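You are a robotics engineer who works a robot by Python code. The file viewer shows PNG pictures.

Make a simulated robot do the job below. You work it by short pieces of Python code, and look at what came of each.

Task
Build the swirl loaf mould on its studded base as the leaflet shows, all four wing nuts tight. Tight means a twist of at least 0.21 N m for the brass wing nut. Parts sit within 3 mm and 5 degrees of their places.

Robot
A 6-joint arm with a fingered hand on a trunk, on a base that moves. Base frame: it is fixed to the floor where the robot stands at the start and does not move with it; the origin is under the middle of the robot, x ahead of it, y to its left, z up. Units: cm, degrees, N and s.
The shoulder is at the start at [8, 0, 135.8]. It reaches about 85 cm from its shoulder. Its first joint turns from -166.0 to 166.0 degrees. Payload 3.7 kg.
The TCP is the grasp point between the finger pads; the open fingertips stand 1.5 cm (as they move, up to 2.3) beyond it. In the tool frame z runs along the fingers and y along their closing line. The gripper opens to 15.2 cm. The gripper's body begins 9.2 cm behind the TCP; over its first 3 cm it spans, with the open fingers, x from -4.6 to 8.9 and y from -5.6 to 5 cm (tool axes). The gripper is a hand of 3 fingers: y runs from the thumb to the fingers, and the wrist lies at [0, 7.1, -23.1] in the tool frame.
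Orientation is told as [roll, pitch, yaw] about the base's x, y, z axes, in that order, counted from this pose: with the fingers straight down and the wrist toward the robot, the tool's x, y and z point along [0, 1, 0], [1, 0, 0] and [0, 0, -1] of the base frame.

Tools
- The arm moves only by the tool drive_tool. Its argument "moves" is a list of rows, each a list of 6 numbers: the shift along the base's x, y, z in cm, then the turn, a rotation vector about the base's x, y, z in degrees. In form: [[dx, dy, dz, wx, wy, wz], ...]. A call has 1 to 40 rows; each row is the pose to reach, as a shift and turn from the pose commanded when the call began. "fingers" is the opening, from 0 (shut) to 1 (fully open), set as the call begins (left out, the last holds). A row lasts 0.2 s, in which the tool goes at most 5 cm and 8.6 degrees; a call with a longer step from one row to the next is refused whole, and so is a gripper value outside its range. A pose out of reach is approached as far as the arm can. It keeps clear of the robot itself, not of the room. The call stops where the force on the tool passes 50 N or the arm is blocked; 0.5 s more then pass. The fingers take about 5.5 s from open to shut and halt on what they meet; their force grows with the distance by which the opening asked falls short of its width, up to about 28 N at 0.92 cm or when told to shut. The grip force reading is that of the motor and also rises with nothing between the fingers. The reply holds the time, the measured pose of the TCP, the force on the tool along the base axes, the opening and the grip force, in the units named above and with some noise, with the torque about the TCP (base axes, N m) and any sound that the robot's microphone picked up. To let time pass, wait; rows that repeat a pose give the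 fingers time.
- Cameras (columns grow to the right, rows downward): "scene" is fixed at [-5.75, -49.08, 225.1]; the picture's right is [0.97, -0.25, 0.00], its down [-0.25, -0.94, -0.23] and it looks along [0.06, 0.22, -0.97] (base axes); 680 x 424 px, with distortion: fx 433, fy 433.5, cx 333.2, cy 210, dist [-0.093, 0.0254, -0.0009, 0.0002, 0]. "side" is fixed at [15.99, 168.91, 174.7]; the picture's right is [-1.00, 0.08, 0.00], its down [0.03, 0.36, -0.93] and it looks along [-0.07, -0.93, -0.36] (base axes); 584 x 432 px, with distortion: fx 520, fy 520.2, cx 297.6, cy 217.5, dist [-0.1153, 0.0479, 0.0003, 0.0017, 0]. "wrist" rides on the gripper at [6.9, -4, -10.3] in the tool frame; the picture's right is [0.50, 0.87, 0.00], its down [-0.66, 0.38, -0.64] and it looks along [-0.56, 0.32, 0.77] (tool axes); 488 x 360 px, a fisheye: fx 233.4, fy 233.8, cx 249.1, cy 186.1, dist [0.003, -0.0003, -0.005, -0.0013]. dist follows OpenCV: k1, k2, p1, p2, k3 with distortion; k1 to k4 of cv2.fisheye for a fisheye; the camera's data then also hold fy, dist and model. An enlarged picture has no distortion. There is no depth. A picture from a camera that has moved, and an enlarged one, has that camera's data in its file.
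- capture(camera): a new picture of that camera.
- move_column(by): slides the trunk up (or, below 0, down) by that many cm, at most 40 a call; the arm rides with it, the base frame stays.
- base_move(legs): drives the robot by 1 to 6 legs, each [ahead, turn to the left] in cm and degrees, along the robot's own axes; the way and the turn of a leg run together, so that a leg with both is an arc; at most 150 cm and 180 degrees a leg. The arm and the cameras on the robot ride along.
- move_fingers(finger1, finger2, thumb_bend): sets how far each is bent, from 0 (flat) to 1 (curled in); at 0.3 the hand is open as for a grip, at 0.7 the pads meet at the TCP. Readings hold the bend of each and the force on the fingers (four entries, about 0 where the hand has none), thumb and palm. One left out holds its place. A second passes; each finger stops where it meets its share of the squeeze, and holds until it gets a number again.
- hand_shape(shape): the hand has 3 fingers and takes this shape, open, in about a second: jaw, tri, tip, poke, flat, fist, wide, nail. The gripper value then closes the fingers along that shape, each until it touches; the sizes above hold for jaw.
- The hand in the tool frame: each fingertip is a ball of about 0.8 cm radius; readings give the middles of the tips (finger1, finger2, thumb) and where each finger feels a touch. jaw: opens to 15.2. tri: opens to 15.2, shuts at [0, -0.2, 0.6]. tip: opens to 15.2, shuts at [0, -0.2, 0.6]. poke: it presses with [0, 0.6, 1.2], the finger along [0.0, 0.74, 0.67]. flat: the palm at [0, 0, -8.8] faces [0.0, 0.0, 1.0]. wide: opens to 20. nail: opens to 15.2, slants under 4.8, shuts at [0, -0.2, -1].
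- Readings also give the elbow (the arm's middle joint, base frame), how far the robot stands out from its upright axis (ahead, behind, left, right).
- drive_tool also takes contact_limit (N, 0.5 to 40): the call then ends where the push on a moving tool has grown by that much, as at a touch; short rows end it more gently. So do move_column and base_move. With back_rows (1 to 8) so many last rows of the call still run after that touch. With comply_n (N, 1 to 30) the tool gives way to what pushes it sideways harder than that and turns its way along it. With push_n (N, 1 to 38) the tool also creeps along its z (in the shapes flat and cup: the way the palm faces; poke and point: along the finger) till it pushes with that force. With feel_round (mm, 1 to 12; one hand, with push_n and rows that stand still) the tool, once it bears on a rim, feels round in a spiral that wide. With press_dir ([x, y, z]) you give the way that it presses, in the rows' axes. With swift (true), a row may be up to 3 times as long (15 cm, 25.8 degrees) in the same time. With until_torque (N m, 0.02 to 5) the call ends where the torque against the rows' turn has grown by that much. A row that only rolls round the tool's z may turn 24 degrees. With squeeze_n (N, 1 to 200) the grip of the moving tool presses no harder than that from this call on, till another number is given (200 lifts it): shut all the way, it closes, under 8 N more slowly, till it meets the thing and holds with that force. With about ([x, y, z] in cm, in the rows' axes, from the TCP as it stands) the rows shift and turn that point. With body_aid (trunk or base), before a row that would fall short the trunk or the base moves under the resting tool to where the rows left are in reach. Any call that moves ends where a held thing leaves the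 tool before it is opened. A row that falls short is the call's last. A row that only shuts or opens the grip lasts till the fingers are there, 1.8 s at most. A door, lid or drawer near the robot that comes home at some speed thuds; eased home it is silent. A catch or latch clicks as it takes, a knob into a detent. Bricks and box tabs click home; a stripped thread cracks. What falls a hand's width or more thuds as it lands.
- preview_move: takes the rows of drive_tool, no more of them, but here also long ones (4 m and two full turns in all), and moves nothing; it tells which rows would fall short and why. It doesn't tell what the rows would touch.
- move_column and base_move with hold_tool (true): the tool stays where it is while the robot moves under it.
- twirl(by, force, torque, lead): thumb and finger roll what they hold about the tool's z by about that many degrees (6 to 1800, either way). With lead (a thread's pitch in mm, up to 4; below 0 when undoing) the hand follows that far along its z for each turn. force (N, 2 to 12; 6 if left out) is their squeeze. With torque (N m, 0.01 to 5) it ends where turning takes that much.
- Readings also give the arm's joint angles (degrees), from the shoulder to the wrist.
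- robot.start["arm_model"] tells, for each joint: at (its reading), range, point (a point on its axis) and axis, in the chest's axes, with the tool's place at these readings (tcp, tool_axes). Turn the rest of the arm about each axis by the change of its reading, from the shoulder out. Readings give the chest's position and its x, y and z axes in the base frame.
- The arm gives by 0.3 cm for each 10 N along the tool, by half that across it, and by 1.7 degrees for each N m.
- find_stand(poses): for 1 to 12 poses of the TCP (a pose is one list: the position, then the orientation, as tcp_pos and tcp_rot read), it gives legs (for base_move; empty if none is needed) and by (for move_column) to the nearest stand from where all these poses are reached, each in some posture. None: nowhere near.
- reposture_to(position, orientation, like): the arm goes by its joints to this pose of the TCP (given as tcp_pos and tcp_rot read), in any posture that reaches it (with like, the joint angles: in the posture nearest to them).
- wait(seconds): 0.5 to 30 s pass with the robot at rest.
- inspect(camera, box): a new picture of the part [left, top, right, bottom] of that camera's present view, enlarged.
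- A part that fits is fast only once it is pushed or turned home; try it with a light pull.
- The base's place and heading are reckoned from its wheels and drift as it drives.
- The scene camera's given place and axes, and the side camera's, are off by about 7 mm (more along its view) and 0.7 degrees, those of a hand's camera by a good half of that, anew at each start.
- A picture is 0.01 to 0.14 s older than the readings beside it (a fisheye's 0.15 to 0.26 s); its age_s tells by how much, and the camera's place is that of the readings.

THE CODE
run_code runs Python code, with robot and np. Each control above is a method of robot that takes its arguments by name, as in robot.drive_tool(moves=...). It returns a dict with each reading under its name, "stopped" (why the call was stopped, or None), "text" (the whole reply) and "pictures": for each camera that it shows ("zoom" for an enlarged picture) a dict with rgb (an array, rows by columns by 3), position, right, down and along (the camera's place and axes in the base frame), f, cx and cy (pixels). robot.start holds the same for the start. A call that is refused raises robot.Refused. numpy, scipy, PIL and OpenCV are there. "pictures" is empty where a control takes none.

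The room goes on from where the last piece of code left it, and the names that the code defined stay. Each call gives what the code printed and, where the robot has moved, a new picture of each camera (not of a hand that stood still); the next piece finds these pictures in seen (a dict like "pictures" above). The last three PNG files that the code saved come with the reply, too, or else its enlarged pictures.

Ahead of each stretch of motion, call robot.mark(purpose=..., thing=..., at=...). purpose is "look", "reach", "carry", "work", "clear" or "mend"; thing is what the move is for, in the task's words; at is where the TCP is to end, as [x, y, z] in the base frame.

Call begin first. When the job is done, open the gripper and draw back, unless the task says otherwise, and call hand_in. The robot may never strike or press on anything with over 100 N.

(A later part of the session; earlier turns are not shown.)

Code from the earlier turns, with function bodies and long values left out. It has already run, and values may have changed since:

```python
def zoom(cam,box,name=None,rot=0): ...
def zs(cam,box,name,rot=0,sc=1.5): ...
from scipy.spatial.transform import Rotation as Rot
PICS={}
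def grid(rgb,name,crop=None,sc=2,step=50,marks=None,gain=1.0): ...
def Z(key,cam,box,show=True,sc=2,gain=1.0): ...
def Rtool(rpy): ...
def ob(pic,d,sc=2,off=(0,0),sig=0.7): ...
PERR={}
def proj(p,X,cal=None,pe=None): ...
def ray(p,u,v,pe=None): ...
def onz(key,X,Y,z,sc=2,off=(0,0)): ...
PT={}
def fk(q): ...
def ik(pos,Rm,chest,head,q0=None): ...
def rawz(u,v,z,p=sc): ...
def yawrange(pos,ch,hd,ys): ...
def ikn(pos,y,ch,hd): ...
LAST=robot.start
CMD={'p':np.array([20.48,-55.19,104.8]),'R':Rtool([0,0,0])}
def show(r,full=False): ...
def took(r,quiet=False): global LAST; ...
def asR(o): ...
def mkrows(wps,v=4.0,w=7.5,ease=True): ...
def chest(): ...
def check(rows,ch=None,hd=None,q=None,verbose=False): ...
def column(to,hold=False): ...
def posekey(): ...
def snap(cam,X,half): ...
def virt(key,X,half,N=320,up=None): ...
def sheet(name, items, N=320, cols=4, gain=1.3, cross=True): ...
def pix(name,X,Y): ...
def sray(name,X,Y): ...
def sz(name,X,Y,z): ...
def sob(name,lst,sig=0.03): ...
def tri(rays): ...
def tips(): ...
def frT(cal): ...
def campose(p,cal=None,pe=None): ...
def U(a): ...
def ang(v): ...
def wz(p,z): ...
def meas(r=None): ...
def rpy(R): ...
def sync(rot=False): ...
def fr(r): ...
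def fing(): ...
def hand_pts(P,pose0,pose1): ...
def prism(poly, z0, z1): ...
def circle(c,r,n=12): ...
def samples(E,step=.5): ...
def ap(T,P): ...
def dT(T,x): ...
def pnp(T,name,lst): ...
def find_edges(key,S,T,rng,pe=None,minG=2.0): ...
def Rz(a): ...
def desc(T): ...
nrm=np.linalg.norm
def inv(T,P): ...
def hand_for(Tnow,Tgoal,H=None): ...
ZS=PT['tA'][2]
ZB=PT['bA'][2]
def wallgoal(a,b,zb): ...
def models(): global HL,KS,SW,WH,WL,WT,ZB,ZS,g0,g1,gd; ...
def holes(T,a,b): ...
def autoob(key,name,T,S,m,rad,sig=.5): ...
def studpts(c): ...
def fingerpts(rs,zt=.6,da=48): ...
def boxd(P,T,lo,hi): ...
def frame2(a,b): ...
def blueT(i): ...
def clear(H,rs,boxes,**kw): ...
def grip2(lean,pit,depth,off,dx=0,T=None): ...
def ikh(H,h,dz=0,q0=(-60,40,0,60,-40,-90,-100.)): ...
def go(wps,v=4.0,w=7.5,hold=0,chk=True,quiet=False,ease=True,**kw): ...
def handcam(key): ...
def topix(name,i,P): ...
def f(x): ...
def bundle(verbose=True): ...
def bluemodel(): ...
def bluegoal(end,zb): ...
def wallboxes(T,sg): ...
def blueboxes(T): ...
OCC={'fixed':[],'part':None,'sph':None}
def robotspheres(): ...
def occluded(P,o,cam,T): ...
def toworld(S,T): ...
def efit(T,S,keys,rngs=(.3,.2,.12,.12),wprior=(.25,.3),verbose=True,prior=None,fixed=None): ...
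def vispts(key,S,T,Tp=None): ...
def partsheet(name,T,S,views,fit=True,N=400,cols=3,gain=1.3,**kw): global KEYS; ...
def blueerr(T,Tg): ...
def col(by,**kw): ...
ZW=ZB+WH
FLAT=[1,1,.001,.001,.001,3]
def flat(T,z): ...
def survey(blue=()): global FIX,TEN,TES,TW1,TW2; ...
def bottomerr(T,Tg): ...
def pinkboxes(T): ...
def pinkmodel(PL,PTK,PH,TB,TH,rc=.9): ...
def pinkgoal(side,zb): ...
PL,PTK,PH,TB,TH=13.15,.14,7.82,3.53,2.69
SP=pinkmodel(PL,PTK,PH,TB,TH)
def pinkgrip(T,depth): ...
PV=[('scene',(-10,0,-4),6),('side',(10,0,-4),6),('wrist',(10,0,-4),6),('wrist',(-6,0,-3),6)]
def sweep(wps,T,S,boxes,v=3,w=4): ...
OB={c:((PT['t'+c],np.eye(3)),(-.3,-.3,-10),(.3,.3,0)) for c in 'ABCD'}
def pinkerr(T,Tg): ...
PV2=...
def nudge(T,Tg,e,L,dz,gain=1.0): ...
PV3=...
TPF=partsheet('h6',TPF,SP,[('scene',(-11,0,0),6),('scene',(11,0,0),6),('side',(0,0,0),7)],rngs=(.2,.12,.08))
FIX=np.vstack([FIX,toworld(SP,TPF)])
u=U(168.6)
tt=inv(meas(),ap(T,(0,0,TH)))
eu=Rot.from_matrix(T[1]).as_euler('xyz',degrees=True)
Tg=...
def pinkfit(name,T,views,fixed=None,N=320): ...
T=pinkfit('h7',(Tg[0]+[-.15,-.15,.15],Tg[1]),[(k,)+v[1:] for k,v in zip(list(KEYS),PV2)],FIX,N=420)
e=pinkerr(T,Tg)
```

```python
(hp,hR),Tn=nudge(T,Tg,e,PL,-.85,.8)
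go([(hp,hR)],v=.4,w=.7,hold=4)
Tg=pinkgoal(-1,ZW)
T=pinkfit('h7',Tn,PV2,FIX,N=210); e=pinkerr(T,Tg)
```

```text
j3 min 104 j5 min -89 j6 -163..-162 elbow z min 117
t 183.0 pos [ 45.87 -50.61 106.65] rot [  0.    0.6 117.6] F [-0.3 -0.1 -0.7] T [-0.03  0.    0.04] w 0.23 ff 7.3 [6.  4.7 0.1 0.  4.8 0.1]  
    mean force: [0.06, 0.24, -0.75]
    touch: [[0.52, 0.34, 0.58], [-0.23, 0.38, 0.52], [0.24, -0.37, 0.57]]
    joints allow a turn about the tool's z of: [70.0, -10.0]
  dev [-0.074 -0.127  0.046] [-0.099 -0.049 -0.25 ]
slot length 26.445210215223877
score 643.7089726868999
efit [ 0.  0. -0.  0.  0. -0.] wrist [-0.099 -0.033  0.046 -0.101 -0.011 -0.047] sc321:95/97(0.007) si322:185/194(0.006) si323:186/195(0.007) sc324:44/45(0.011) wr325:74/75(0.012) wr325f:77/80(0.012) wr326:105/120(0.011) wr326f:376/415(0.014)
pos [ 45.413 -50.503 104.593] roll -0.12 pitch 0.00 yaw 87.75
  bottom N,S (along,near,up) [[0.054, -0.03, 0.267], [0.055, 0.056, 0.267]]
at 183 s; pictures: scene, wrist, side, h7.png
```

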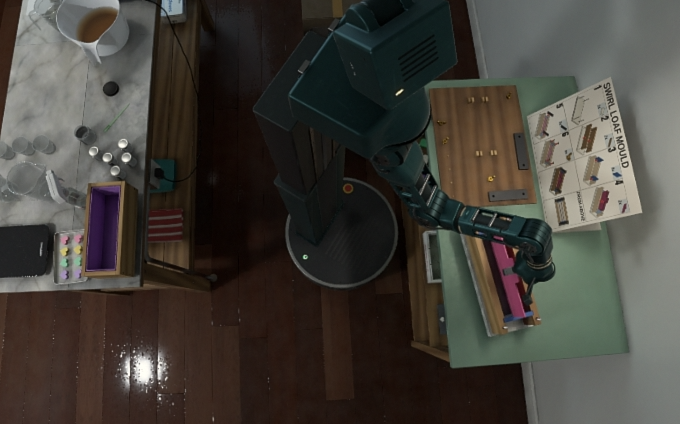

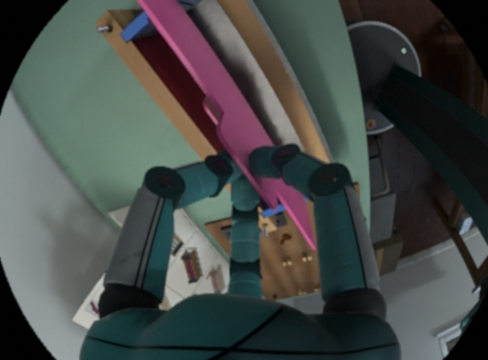

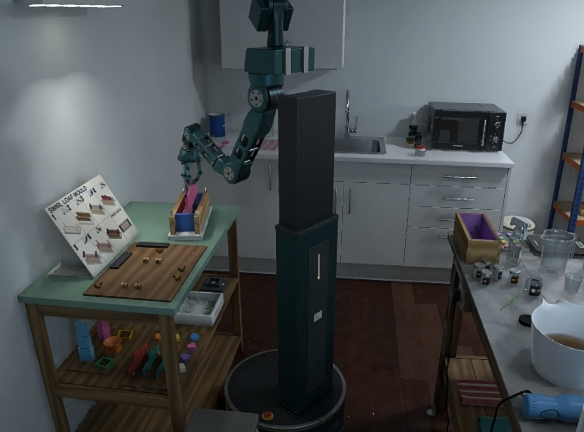

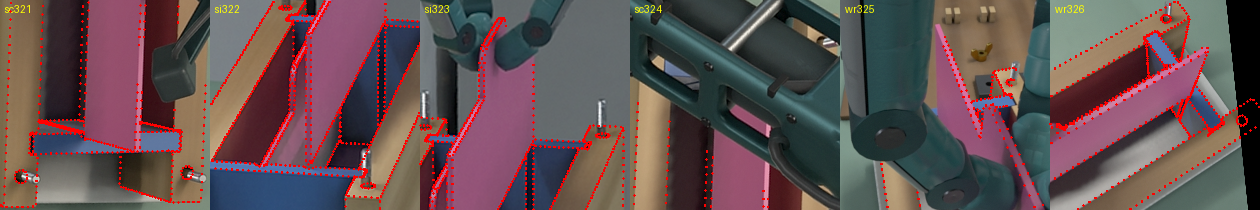

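```python
col(-.8,contact_limit=2)
T=pinkfit('h6',(T[0]-[0,0,.8],T[1]),PV2,FIX,N=210); e=pinkerr(T,Tg)
if e[:,2].max()<-.3:
    H=meas(); rs=np.hypot(*np.array(LAST['fingertips'])[:,:2].T); dz=T[0][2]-TPF[0][2]
    for up in (0,.3,.6): print(up,clear((H[0]-[0,0,dz-up],H[1]),rs,{'p1':OB['p1']}))
    z0=meas()[0][2]; col(-dz+.45,contact_limit=2.5); fing()
    T=pinkfit('h7',(T[0]+[0,0,meas()[0][2]-z0],Tg[1]),PV3,FIX,N=420); e=pinkerr(T,pinkgoal(-1,ZB))
```

```text
t 184.0 pos [ 45.85 -50.61 106.02] rot [  0.    0.5 117.6] F [ 0.1 -0.1 -0.2] T [-0.04 -0.01  0.  ] w 0.23 ff 7.6 [6.1 4.7 0.  0.1 4.9 0. ]  
    touch: [[0.49, 0.38, 0.58], [-0.14, 0.38, 0.5], [0.24, -0.4, 0.51]]
score 617.1316977383475
efit [-0.    -0.     0.     0.001 -0.001 -0.   ] wrist [-0.159 -0.062  0.336 -0.071 -0.227  0.051] sc327:97/100(0.013) si328:179/192(0.007) si329:181/193(0.007) sc330:44/46(0.022) wr331:65/69(0.008) wr331f:95/107(0.015) wr332:119/125(0.015) wr332f:390/434(0.015)
pos [ 45.423 -50.531 103.775] roll -0.13 pitch -0.05 yaw 87.77
  bottom N,S (along,near,up) [[0.033, -0.039, -0.539], [0.034, 0.039, -0.562]]
0 {'p1': [2.48, -0.08, -0.12]}
0.3 {'p1': [2.47, -0.09, -0.05]}
0.6 {'p1': [2.47, 0.12, 0.16]}
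t 188.9 pos [ 45.87 -50.46  98.92] rot [  0.    0.5 117.6] F [0.5 0.  0.3] T [ 0.   -0.01  0.  ] w 0.23 ff 7.8 [6.1 4.7 0.  0.  4.9 0. ]  
    touch: [[0.46, 0.25, 0.58], [-0.18, 0.39, 0.45], [0.18, -0.44, 0.62]]
  r [1.176 0.856 0.821] z [0.62 0.51 0.78] [0.69, 0.7, 0.7]
score 412.7560972796938
efit [ 0.    -0.    -0.    -0.001 -0.002 -0.001] wrist [-0.075 -0.036  0.296 -0.034 -0.075 -0.03 ] sc333:24/46(0.039) si334:98/103(0.011) wr335:122/126(0.009) wr335f:168/173(0.014) sc336:23/24(0.015) wr337:63/64(0.010) wr337f:136/148(0.016) wr338:117/118(0.006) wr338f:303/316(0.011)
pos [ 45.458 -50.524  96.782] roll -0.14 pitch 0.19 yaw 87.68
slot length 26.445210215223877
  bottom N,S (along,near,up) [[0.009, -0.095, 0.466], [0.009, 0.026, 0.552]]
at 189 s; pictures: scene, wrist, side, h6.png, h7.png
```

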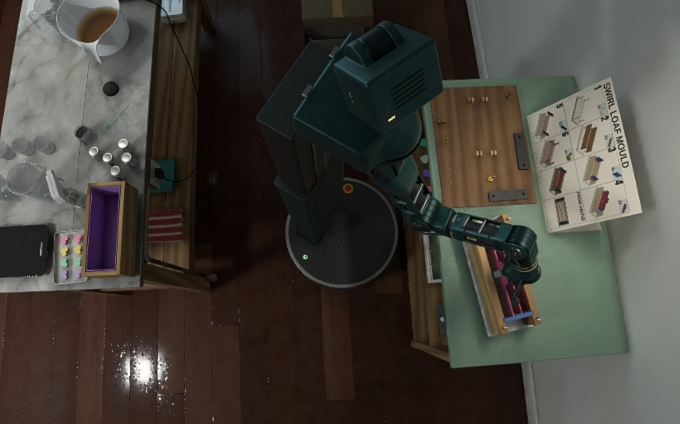

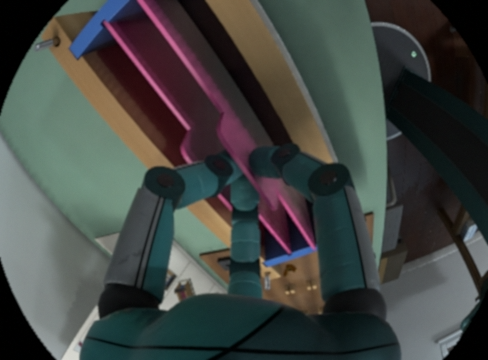

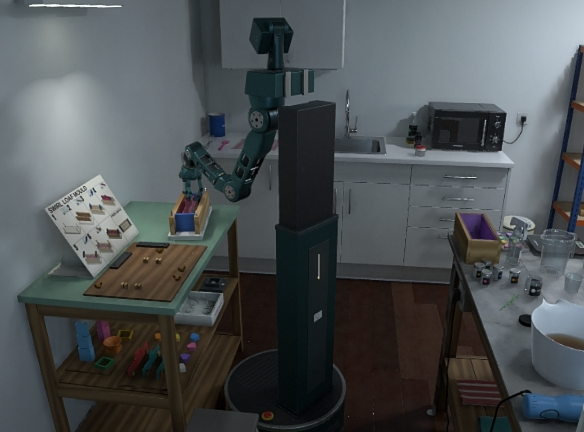

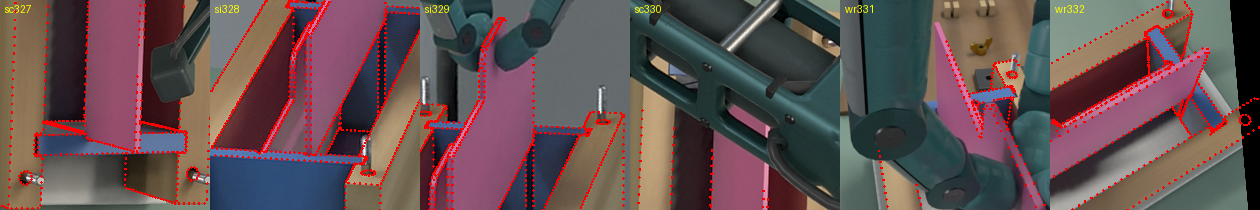

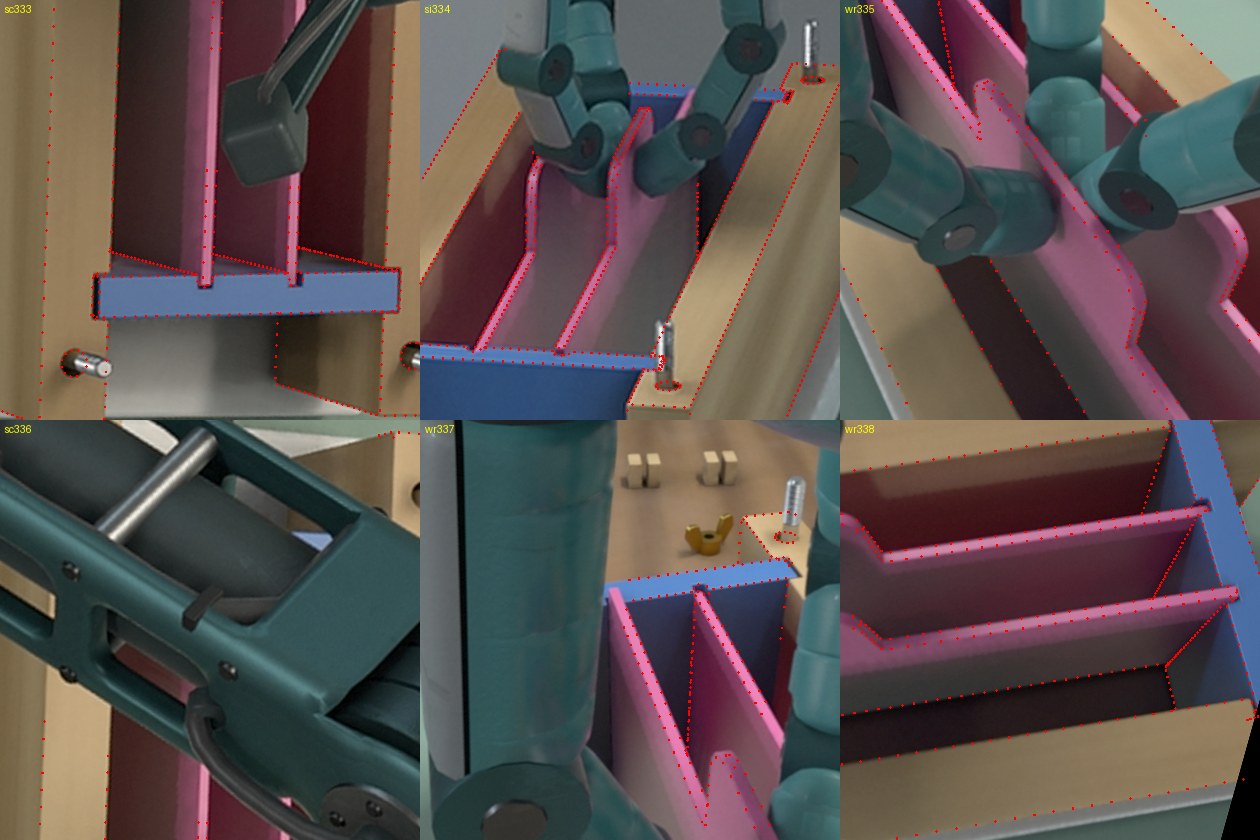

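```python
robot.mark(purpose='clear',thing='second pink divider',at=(CMD['p']+[0,0,3]).tolist())
took(robot.move_fingers(finger1=0.63,finger2=0.69,thumb_bend=0.685)); fing()
T=pinkfit('h7',(wz(T[0],TPF[0][2]),T[1]),PV3,FIX,N=210); e=pinkerr(T,pinkgoal(-1,ZB))
print(inv(frame2('r1b','r1a'),[PT['r1c%d'%i] for i in range(4)]),PT['r1a'][2],PT['trSE'][2],nrm(PT['tA']-PT['tB']))
```

```text
t 189.8 pos [ 45.87 -50.46  98.95] rot [  0.    0.6 117.6] F [-0.2  0.3  0.3] T [ 0.01 -0.03  0.  ] w 1.28 ff 0.1 [0.  0.  0.1 0.  0.  0. ]  
    mean force: [-0.17, -0.13, 0.06]
  r [1.948 1.079 1.26 ] z [0.56 0.64 0.71] [0.64, 0.69, 0.68]
score 484.75977663151025
efit [ 0.    -0.    -0.001  0.002  0.002  0.001] wrist [-0.066 -0.031  0.184 -0.018 -0.011 -0.042] sc339:50/52(0.016) si340:105/111(0.010) wr341:147/155(0.007) wr341f:185/209(0.010) sc342:24/26(0.010) wr343:88/93(0.009) wr343f:188/205(0.014) wr344:111/115(0.008) wr344f:307/330(0.010)
pos [ 45.435 -50.542  96.326] roll -0.02 pitch 0.06 yaw 87.96
slot length 26.445210215223877
  bottom N,S (along,near,up) [[0.008, 0.007, 0.039], [0.008, 0.0, 0.067]]
[[-6.611  1.654 -0.009]
 [ 6.597  1.67  -0.005]
 [ 6.569 -1.686 -0.011]
 [-6.604 -1.698 -0.005]] 87.71532278247709 86.67221852078245 10.415943074377951
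at 190 s; pictures: scene, wrist, side, h7.png
```

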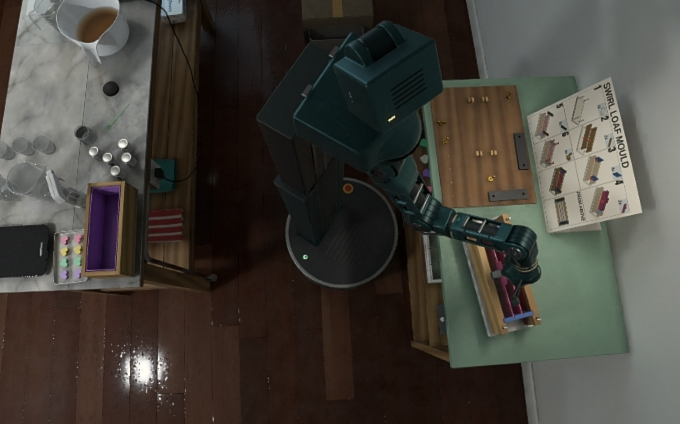

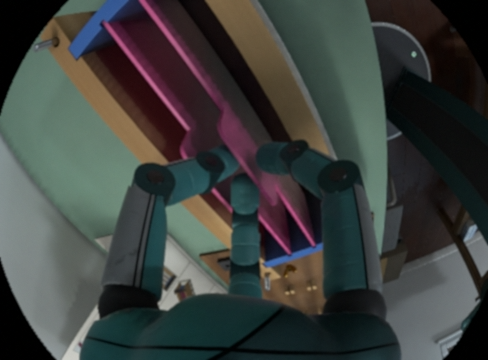

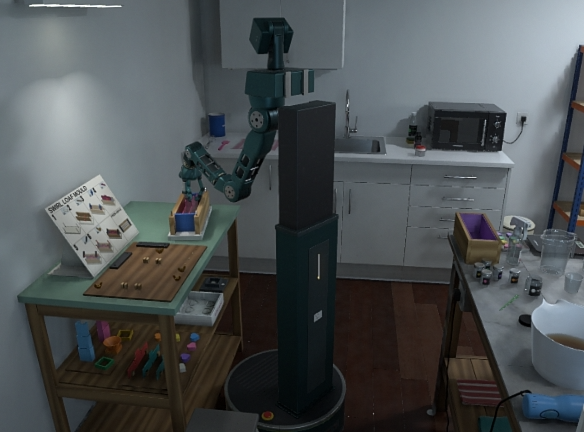

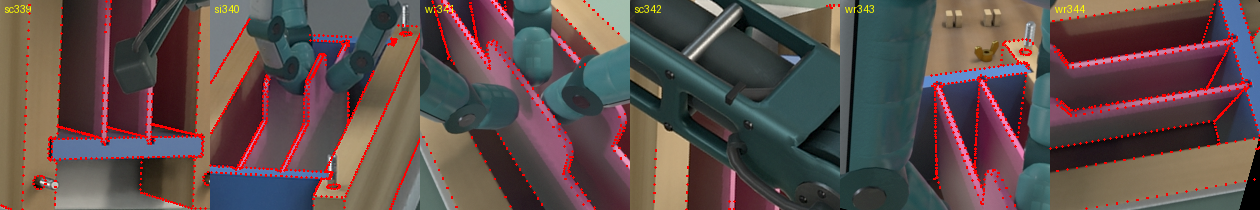

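```python
TPN=T; FIX=np.vstack([FIX,toworld(SP,TPN)]); OCC['fixed']+=pinkboxes(TPN)
RL,RW,RH,RHL=6.6,1.675,1.02,nrm(PT['tA']-PT['tB'])/2; ZT=PT['r1a'][2]-RH
SR=samples(prism([(-RL,-RW),(RL,-RW),(RL,RW),(-RL,RW)],-RH,0)+circle((RHL,0,0),.39,16)+circle((-RHL,0,0),.39,16),.35)
def barboxes(T): return [(T,np.array([-RL,-RW,-RH]),np.array([RL,RW,0]))]
OCC['part']=barboxes
def bargrip(T): a=ang(T[1][:,0]); return wz(T[0]+.8*U(a+90),ZT+1.45),Rtool([0,0,a+90])
TR1=frame2('r1b','r1a'); G=bargrip(TR1)
print(clear(G,[3.8]*3,{'n3':((PT['n3'],Rz(18)),(-1.6,-.7,-1),(1.6,.7,1.2)),'bar':barboxes(TR1)[0]}))
col(3.5)
robot.mark(purpose='reach',thing='first clamp bar',at=G[0].tolist())
p0=CMD['p'].copy()
go([(p0+[5,8,.5],106),(G[0]+[-1,-1,10.5],86),(G[0]+[0,0,2.2],G[1])],v=3.5,hold=4,fingers=fr(3.8)); fing()
RV=[('scene',(0,0,0),8),('side',(0,0,0),8),('wrist',(0,0,0),8)]
T=partsheet('h7',TR1,SR,RV,rngs=(.3,.2,.12,.1),prior=FLAT)
```

```text
{'n3': [0.63, 6.64, 8.87], 'bar': [0.19, 0.19, 0.52]}
t 190.9 pos [ 45.73 -50.63 102.36] rot [  0.    0.5 117.6] F [-0.1 -0.6 -0.6] T [ 0.01 -0.01  0.  ] w 1.44 ff 0.0 [0.  0.1 0.  0.  0.  0.1]  
  j3 min 53 j5 min -107 j6 -159..-81 elbow z min 113
t 194.4 pos [ 60.15 -26.11  90.38] rot [ 0.4 -0.1 79.5] F [-0.8 -0.6  0.8] T [-0.03  0.01  0.02] w 6.06 ff 0.1 [0.1 0.  0.1 0.  0.1 0. ]  
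    mean force: [0.29, 0.21, -0.46]
    joints allow a turn about the tool's z of: [40.0, -80.0]
  dev [-0.101 -0.081  0.   ] [0.076 0.348 0.003]
  r [3.802 3.819 3.79 ] z [0.63 0.59 0.54] [0.55, 0.55, 0.54]
efit [ 0.021 -0.028  0.002  0.     0.    -0.085] wrist [ 0.076  0.069 -0.053  0.099 -0.049 -0.179] sc345:88/97(0.018) si346:89/165(0.038) wr347:173/190(0.015)
pos [ 60.057 -26.758  87.715] roll 0.00 pitch 0.00 yaw -10.55
at 194 s; pictures: scene, wrist, side, h7.png
```

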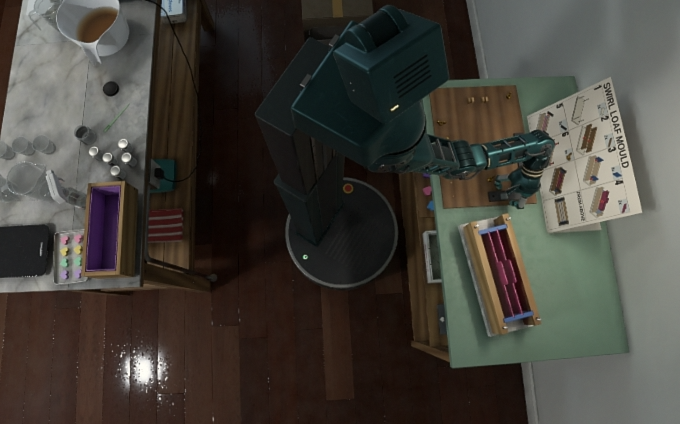

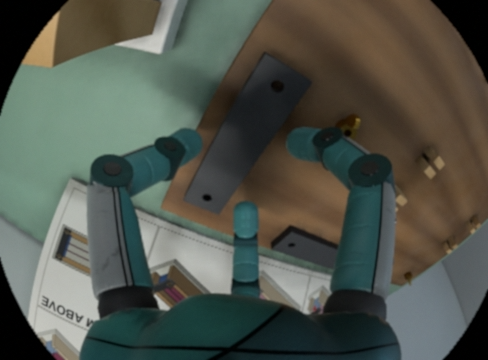

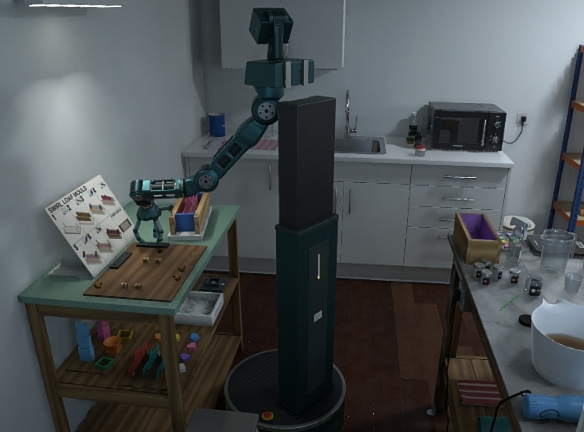

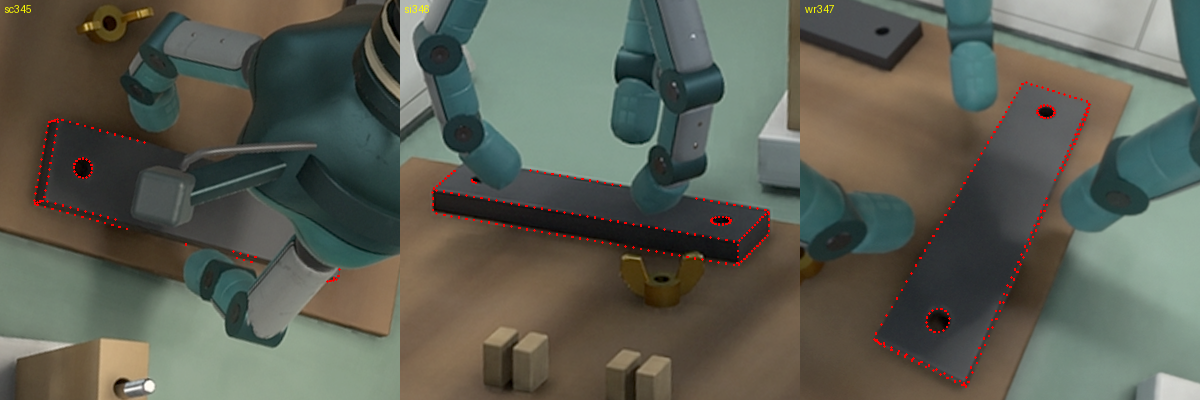

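```python
G=bargrip(T); H=handcam('wr347'); hp,hR=hand_for(H,G)
go([(hp+[0,0,1.2]+.08*U(80),hR),(hp+[0,0,.3],hR)],v=.7)
go([(hp-[0,0,.35],hR)],v=.12,contact_limit=2,ease=False); print(meas()[0]-G[0]); fing()
sheet('h9',[('','side',meas()[0]-[0,0,.5],5),('','wrist',meas()[0]-[0,0,1],6)],N=600,cols=2,gain=1.6,cross=False)
```

```text
j3 min 47 j5 min -94 j6 -80..-78 elbow z min 118
t 195.3 pos [ 60.11 -25.91  88.51] rot [-0.1  0.1 79.5] F [ 0.3  0.  -0.2] T [0.02 0.05 0.02] w 6.06 ff 0.1 [0.  0.  0.1 0.  0.  0. ]  
    joints allow a turn about the tool's z of: [20.0, -80.0]
  dev [-0.162 -0.064  0.107] [ 0.03   0.176 -0.173]
  j3 min 44 j5 min -91 j6 -78..-76 elbow z min 118
t 196.4 pos [ 60.12 -26.15  88.4 ] rot [-0.2  0.  79.5] F [ 0.3 -0.1  0.5] T [ 0.    0.02 -0.03] w 6.05 ff 0.2 [0.4 0.1 0.  0.  0.  0. ] STOP stopped in row 3: the force on the tool changed by as much as was asked; the commanded pose now lies on the row's line, as far along as the tool got
    touch: [[3.3, 1.81, 1.59], -, -]
    joints allow a turn about the tool's z of: [20.0, -80.0]
    stopped in row 3: the force on the tool changed by as much as was asked; the commanded pose now lies on the row's line, as far along as the tool got
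  dev [-0.162 -0.185  0.66 ] [ 0.066  0.122 -0.186]
  synced
[-0.071 -0.08   0.215]
  r [3.802 3.819 3.79 ] z [0.63 0.59 0.54] [0.55, 0.55, 0.54]
at 196 s; pictures: scene, wrist, side, h9.png
```

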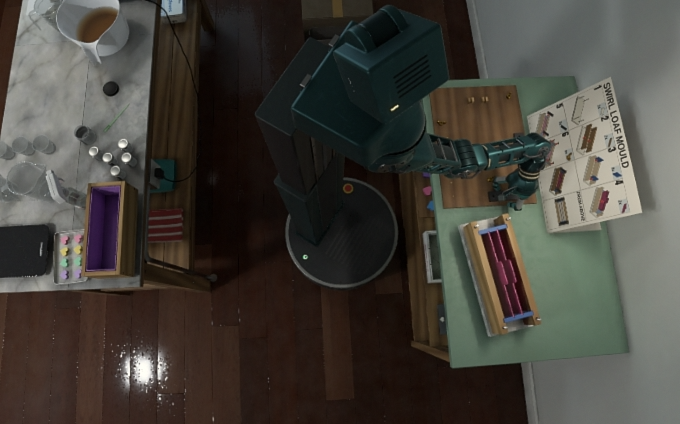

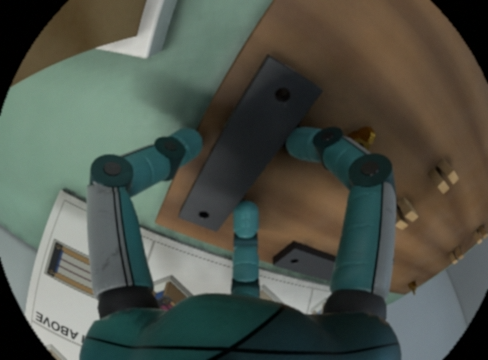

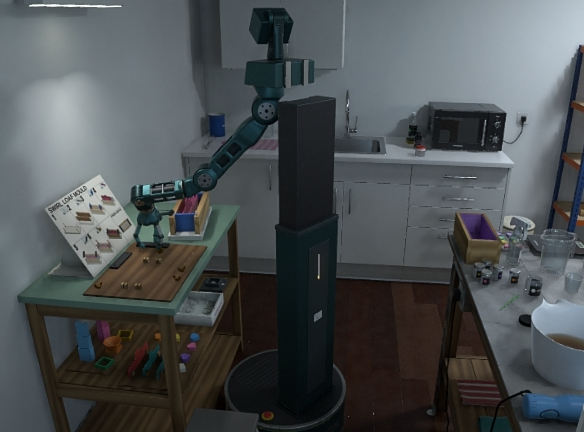

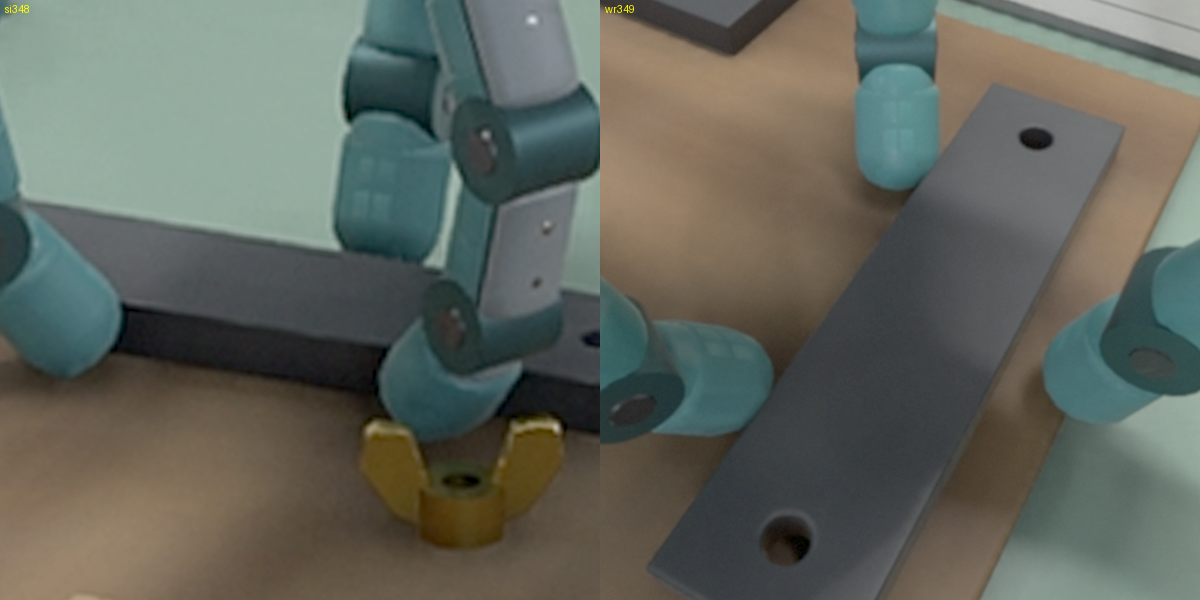

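```python
go([(CMD['p']-[0,0,.1],None)],hold=0,quiet=True)
took(robot.move_fingers(finger1=0.60,finger2=0.60,thumb_bend=0.615)); fing()
T=partsheet('h7',T,SR,RV,rngs=(.5,.3,.2,.12,.1)); print('bar top in tool',inv(meas(),T[0]))
```

```text
j3 min 47 j5 min -91 j6 -78..-78 elbow z min 118
t 198.0 pos [ 60.16 -25.96  88.46] rot [-0.3 -0.1 79.6] F [ 0.3 -0.1  5. ] T [ 0.12  0.07 -0.04] w 4.15 ff 10.2 [6.8 5.6 0.1 0.  7.8 0. ]  
    mean force: [-0.24, 0.46, 4.07]
    touch: [[3.16, 1.45, 1.28], [-2.87, 1.14, 0.91], [0.09, -2.34, 0.73]]
  r [3.528 3.386 2.9  ] z [0.62 0.73 0.71] [0.55, 0.57, 0.6]
efit [-0.002  0.159  0.056 -0.241  0.013 -0.945] wrist [ 0.064  0.064 -0.032  0.048 -0.054 -0.03 ] sc350:81/89(0.010) si351:107/126(0.016) wr352:160/173(0.013)
pos [ 60.055 -26.599  87.77 ] roll -0.24 pitch -0.03 yaw -11.50
bar top in tool [ 0.011 -0.655  0.697]
at 198 s; pictures: scene, wrist, side, h7.png
```

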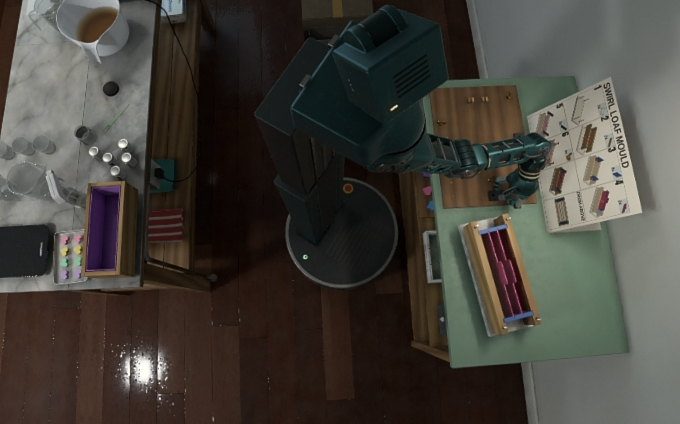

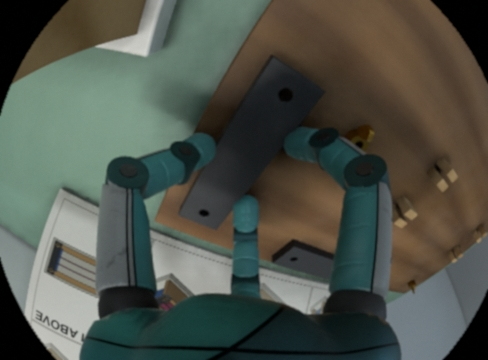

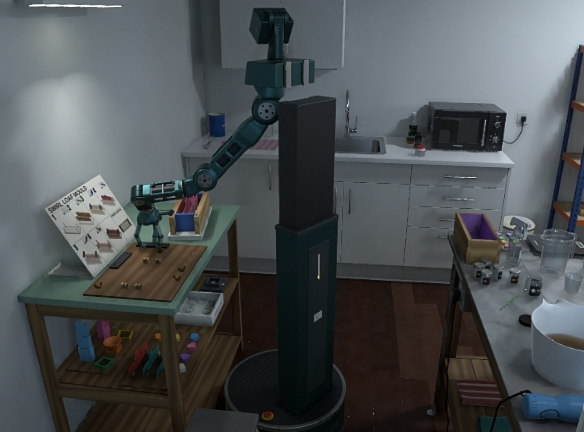

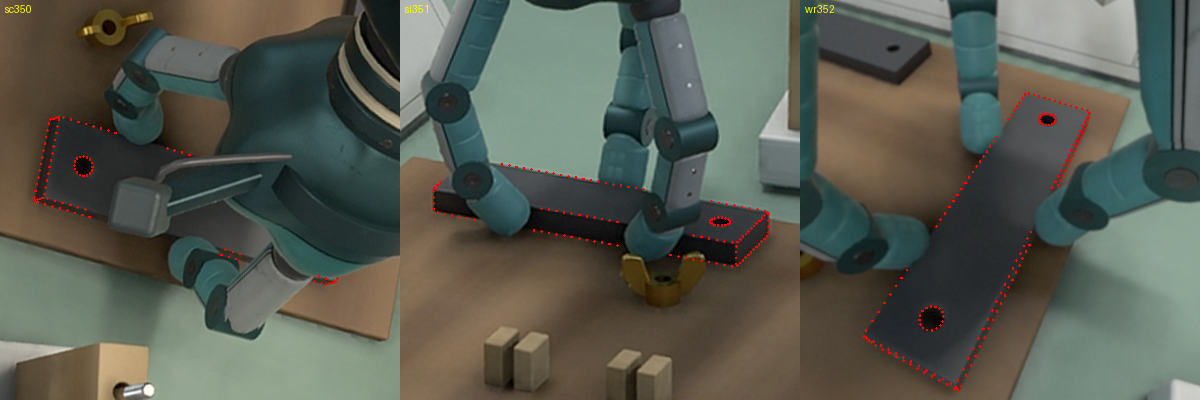

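```python
robot.mark(purpose='carry',thing='first clamp bar',at=[46.2,-65.2,98.2])
go([(CMD['p']+[0,0,1.2],None)],v=.3,hold=3); fing()
T=partsheet('h7',(T[0]+[0,0,.8],T[1]),SR,RV,rngs=(.8,.5,.3,.2,.12,.1)); print('bar top in tool',inv(meas(),T[0]))
```

```text
j3 min 47 j5 min -93 j6 -80..-78 elbow z min 118
t 199.7 pos [ 60.23 -26.01  89.34] rot [-0.2  0.  79.6] F [ 0.2 -0.4 -0.5] T [ 0.01 -0.01 -0.03] w 4.13 ff 10.5 [ 4.4  6.4  0.   0.  10.9  0. ]  
    mean force: [0.13, -0.21, -0.93]
    touch: [[3.19, 1.19, 0.72], [-2.9, 1.08, 0.75], [0.01, -2.21, 0.65]]
    joints allow a turn about the tool's z of: [30.0, -80.0]
  dev [ 0.127  0.093 -0.119] [ 0.053  0.127 -0.094]
  r [3.643 3.349 2.84 ] z [0.72 0.88 0.74] [0.55, 0.56, 0.6]
efit [ 0.04   0.091  0.138 -1.577  0.232 -0.175] wrist [-0.048  0.025  0.069  0.021 -0.059 -0.02 ] sc353:85/93(0.011) si354:94/119(0.019) wr355:155/179(0.010)
pos [ 60.095 -26.508  88.709] roll -1.83 pitch -0.12 yaw -11.67
bar top in tool [ 0.065 -0.569  0.632]
at 200 s; pictures: scene, wrist, side, h7.png
```

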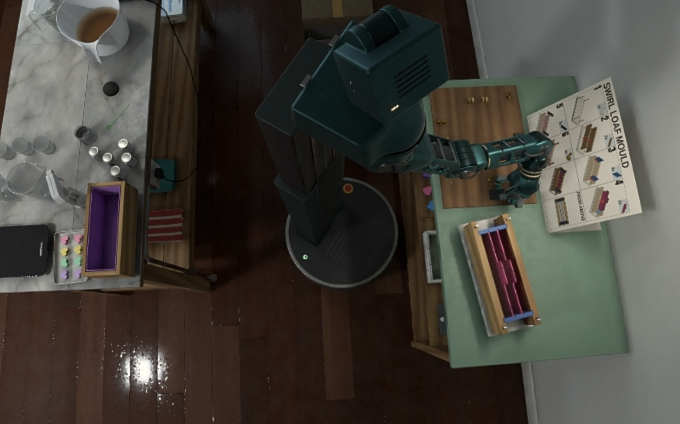

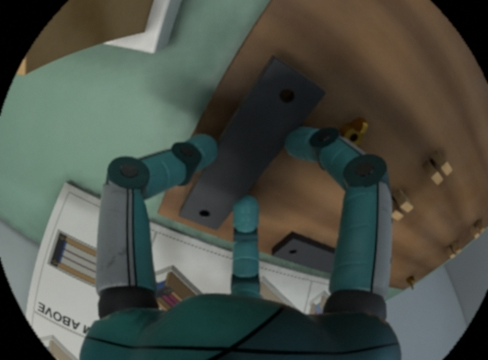

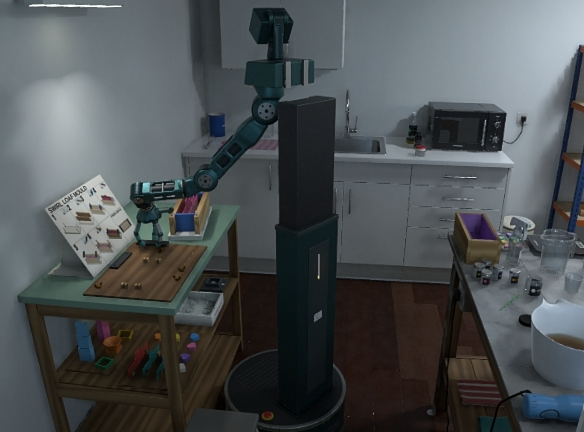

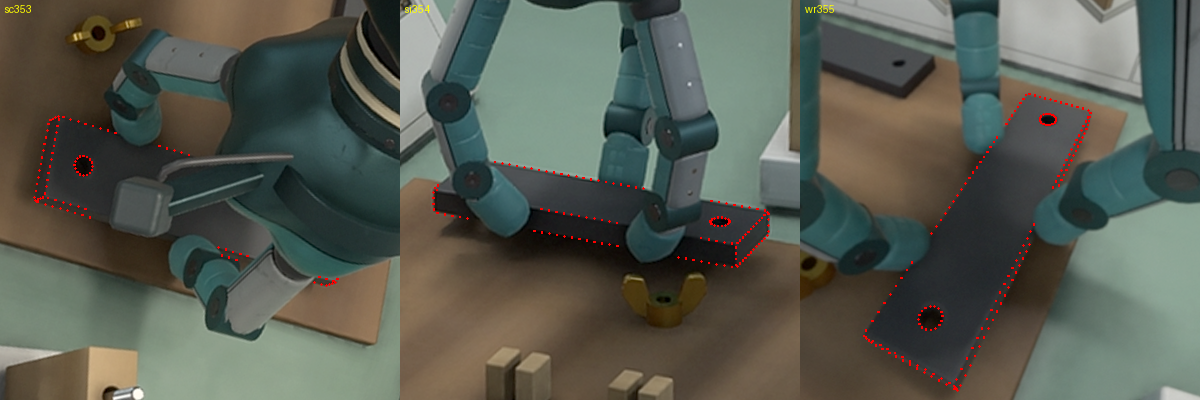

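```python
def bargoal(a,b,zb): return (wz((PT['t'+a]+PT['t'+b])/2,zb+RH),Rz(ang(PT['t'+b]-PT['t'+a])))
def barerr(T,a,b): 
    e=np.array([ap(T,(-RHL,0,-RH))-PT['t'+a],ap(T,(RHL,0,-RH))-PT['t'+b]]); print('  hole-stud',e.round(3).tolist()); return e
Tg=bargoal('A','B',ZS+.6); hp,hR=hand_for(T,Tg); print(hp,rpy(hR))
robot.mark(purpose='carry',thing='first clamp bar',at=(hp-[0,0,2.7]).tolist())
p0=CMD['p'].copy(); OB['p2']=(TPN,(-TB,-.15,-8),(TB,.15,TH))
wps=[(p0+[-1,0,7],84),((55,-29,102),90),(hp+[2,1.5,1.3],hR),(hp,hR)]
assert sweep(wps,T,SR,OB)>.5
go(wps,v=2.6,w=4,hold=4); fing()
T=partsheet('h7',Tg,SR,RV,rngs=(.5,.3,.2,.12,.1),fixed=FIX); e=barerr(T,'A','B')
```

```text
[ 47.51  -34.834 101.034] [-0.253 -1.776 88.963]
{'A': 1.18, 'B': 1.24, 'C': 28.69, 'D': 28.69, 'w1': 2.74, 'w2': 2.74, 'eN': 2.74, 'eS': 26.56, 'p1': 10.18, 'p2': 10.14}
  j3 min 56 j5 min -112 j6 -124..-83 elbow z min 112
t 202.8 pos [ 47.61 -34.61 100.98] rot [-0.4 -1.8 89. ] F [ 0.6  0.1 -0.1] T [ 0.03  0.   -0.03] w 4.13 ff 11.1 [ 4.4  6.3  0.   0.  10.8  0. ]  
    mean force: [0.02, 0.05, -0.5]
    touch: [[3.21, 1.26, 0.69], [-2.91, 1.1, 0.7], [0.01, -2.27, 0.74]]
    joints allow a turn about the tool's z of: [10.0, -50.0]
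  dev [ 0.109  0.224 -0.085] [ 0.031 -0.139  0.064]
  r [3.643 3.349 2.84 ] z [0.72 0.88 0.74] [0.55, 0.56, 0.6]
efit [-0.045 -0.023  0.048  0.658 -0.369  0.319] wrist [ 0.034 -0.081 -0.067  0.09   0.002 -0.001] sc356:71/76(0.021) si357:99/123(0.019) wr358:148/181(0.018) wr358f:358/382(0.011)
pos [ 47.501 -35.288 100.317] roll 0.67 pitch -0.34 yaw -2.04
  hole-stud [[-0.039, -0.04, 0.617], [-0.037, 0.018, 0.678]]
at 203 s; pictures: scene, wrist, side, h7.png
```

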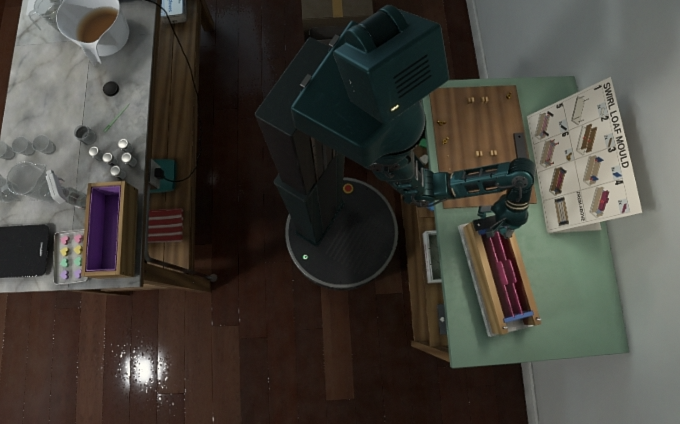

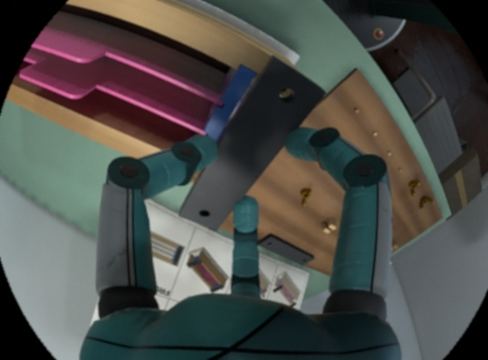

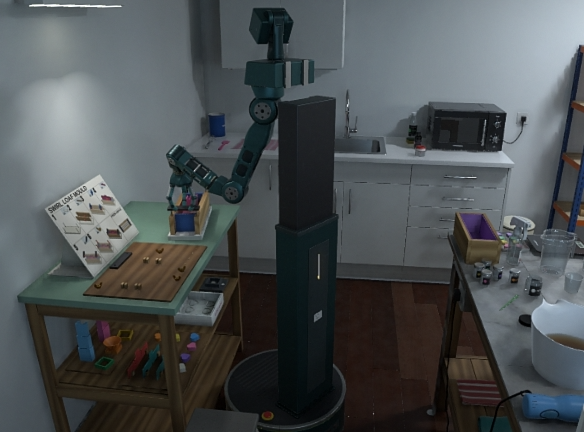

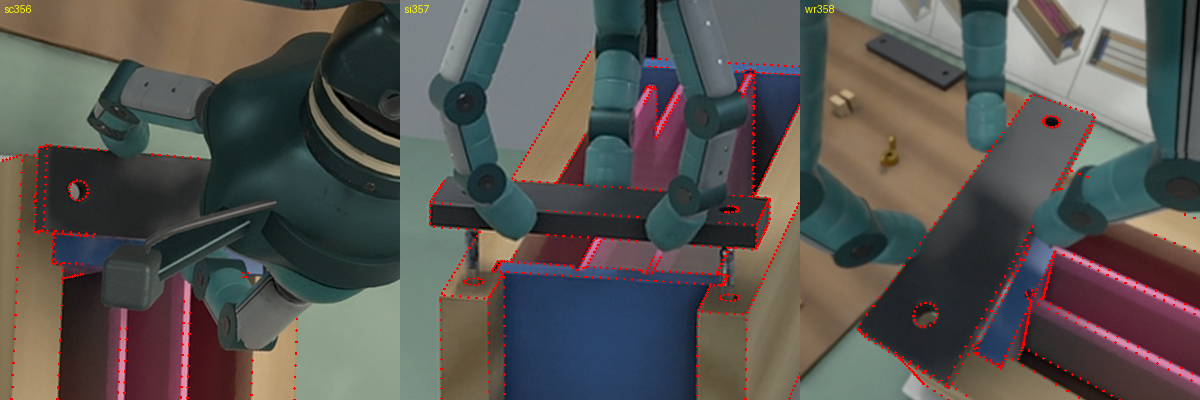

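```python
z0=meas()[0][2]; col(-(T[0][2]-RH-ZW)-.02,contact_limit=3); fing()
T=partsheet('h7',(T[0]+[0,0,meas()[0][2]-z0],T[1]),SR,RV,rngs=(.3,.2,.12,.1),fixed=FIX); e=barerr(T,'A','B'); print(T[0][2]-RH-ZW)
if T[0][2]-RH-ZW<.2:
    robot.mark(purpose='clear',thing='first clamp bar',at=(CMD['p']+[0,0,4]).tolist())
    go([(CMD['p']+[0,0,.1],None)],fingers=fr(4.05),hold=2); fing()
```

```text
t 205.1 pos [ 47.6  -34.73  98.21] rot [-0.4 -1.8 89.1] F [ 0.5  0.  -0.5] T [-0.03  0.01 -0.01] w 4.12 ff 10.8 [ 4.4  6.4  0.1  0.  10.9  0. ]  
    touch: [[3.11, 1.21, 0.7], [-2.93, 1.12, 0.72], [-0.04, -2.26, 0.75]]
  r [3.643 3.349 2.84 ] z [0.72 0.88 0.74] [0.55, 0.56, 0.6]
efit [ 0.072  0.027  0.021 -0.215  0.129  0.032] wrist [ 0.007  0.054  0.156 -0.004  0.005  0.005] sc359:50/71(0.011) si360:99/127(0.016) wr361:129/171(0.017) wr361f:284/305(0.009)
pos [ 47.573 -35.261  97.534] roll 0.45 pitch -0.22 yaw -2.01
  hole-stud [[0.03, -0.02, -2.155], [0.033, 0.044, -2.116]]
0.008545109911452187
  j3 min 110 j5 min -110 j6 -124..-124 elbow z min 109
t 206.2 pos [ 47.6  -34.67  98.25] rot [-0.4 -1.8 89. ] F [-0.5 -0.5 -0.3] T [ 0.    0.02 -0.01] w 6.61 ff 0.0 [0.  0.  0.  0.  0.  0.1]  
    mean force: [-0.06, 0.36, 0.36]
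    joints allow a turn about the tool's z of: [10.0, -50.0]
  dev [ 0.111  0.086 -0.141] [ 0.043 -0.182  0.069]
  r [4.453 4.152 4.09 ] z [0.72 0.73 0.6 ] [0.51, 0.52, 0.53]
at 206 s; pictures: scene, wrist, side, h7.png
```

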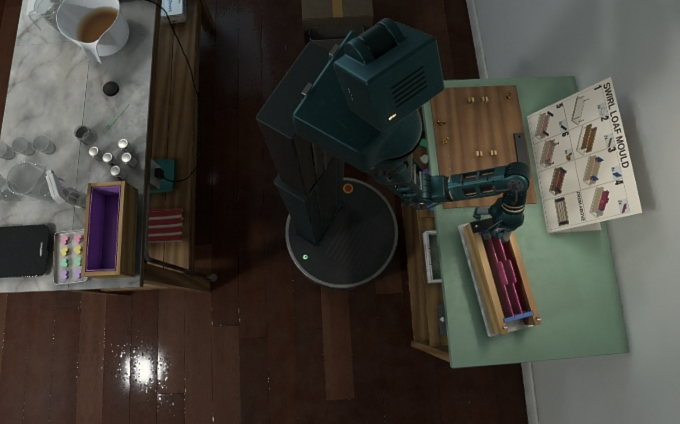

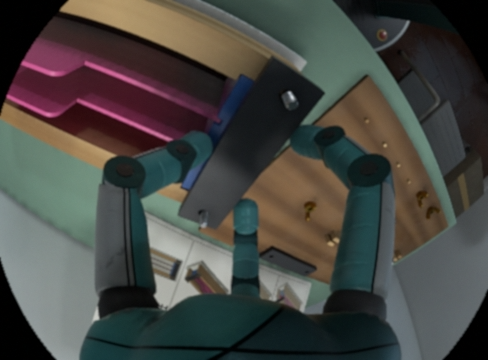

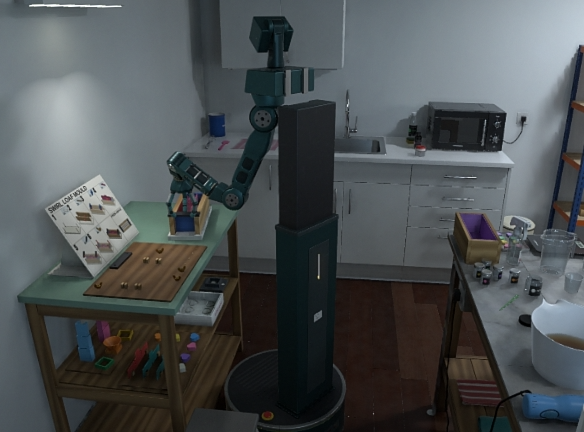

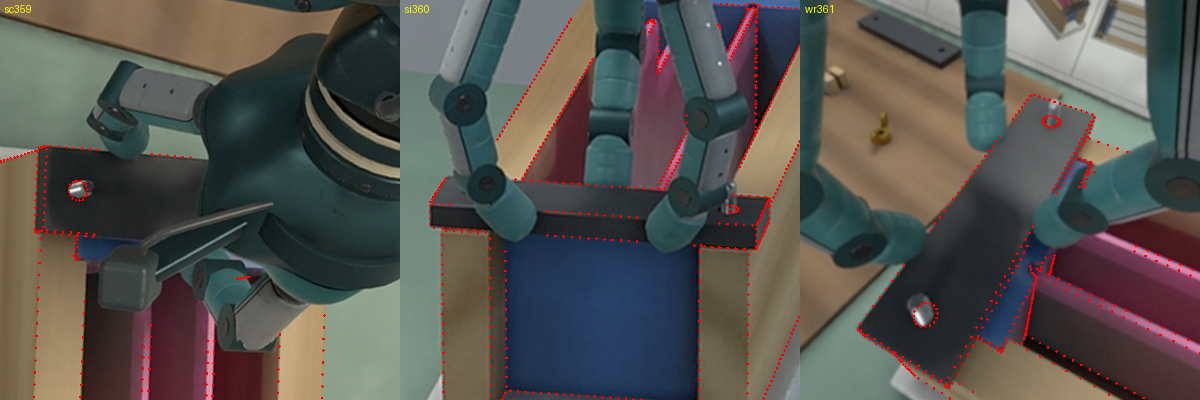

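```python
TRN=T; FIX=np.vstack([FIX,toworld(SR,TRN)]); OCC['fixed']+=barboxes(TRN)
def bargrip(T): a=ang(T[1][:,0]); return wz(T[0]+.8*U(a+90),ZT+1.62),Rtool([0,0,a+90])
TR2=frame2('r2a','r2b'); G=bargrip(TR2)
l0=onz('s2',1230,0,86.1); l1=onz('s2',1358,690,86.1); print(inv(TR2,[l0,l1]))
print(clear(G,[3.8]*3,{'leaf':(((l0+l1)/2,Rz(ang(l0-l1))),(-20,-5,0),(20,0,15))}))
robot.mark(purpose='reach',thing='second clamp bar',at=G[0].tolist())
p0=CMD['p'].copy()
go([(p0+[0,0,1.8],None),(p0+[2,1.5,3.6],99),((62,-21,99),140),(G[0]+[-.6,-.4,5.5],164),(G[0]+[0,0,2.2],G[1])],v=3.5,hold=4,fingers=fr(3.8)); fing()
T=partsheet('h7',TR2,SR,RV,rngs=(.3,.2,.12,.1),prior=FLAT)
sheet('h9',[(n,'scene',PT[n],2) for n in ['tA','tB','tC','tD']])
```

```text
[[  4.79   -4.639  -1.608]
 [-16.419  -5.268  -1.608]]
{'leaf': [6.65, 6.44, -1.31]}
  j3 min 54 j5 min -113 j6 -154..-126 elbow z min 109
t 209.9 pos [ 69.39 -12.77  90.51] rot [  0.1  -0.1 167.3] F [ 0.2 -0.6 -0.5] T [-0.03  0.   -0.04] w 5.83 ff 0.1 [0.  0.  0.1 0.  0.  0. ]  
    mean force: [-0.03, -0.22, -0.03]
    joints allow a turn about the tool's z of: [40.0, -10.0]
  dev [ 0.153  0.048 -0.097] [-0.031  0.121 -0.085]
  r [3.742 3.846 3.75 ] z [0.58 0.64 0.72] [0.54, 0.54, 0.55]
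efit [ 0.037 -0.02   0.001 -0.    -0.     0.051] wrist [-0.01  -0.046 -0.01   0.087  0.     0.098] sc362:87/100(0.015) si363:125/161(0.022) wr364:163/188(0.011)
pos [ 70.029 -13.031  87.709] roll -0.00 pitch 0.00 yaw 77.52
at 210 s; pictures: scene, wrist, side, h7.png, h9.png
```

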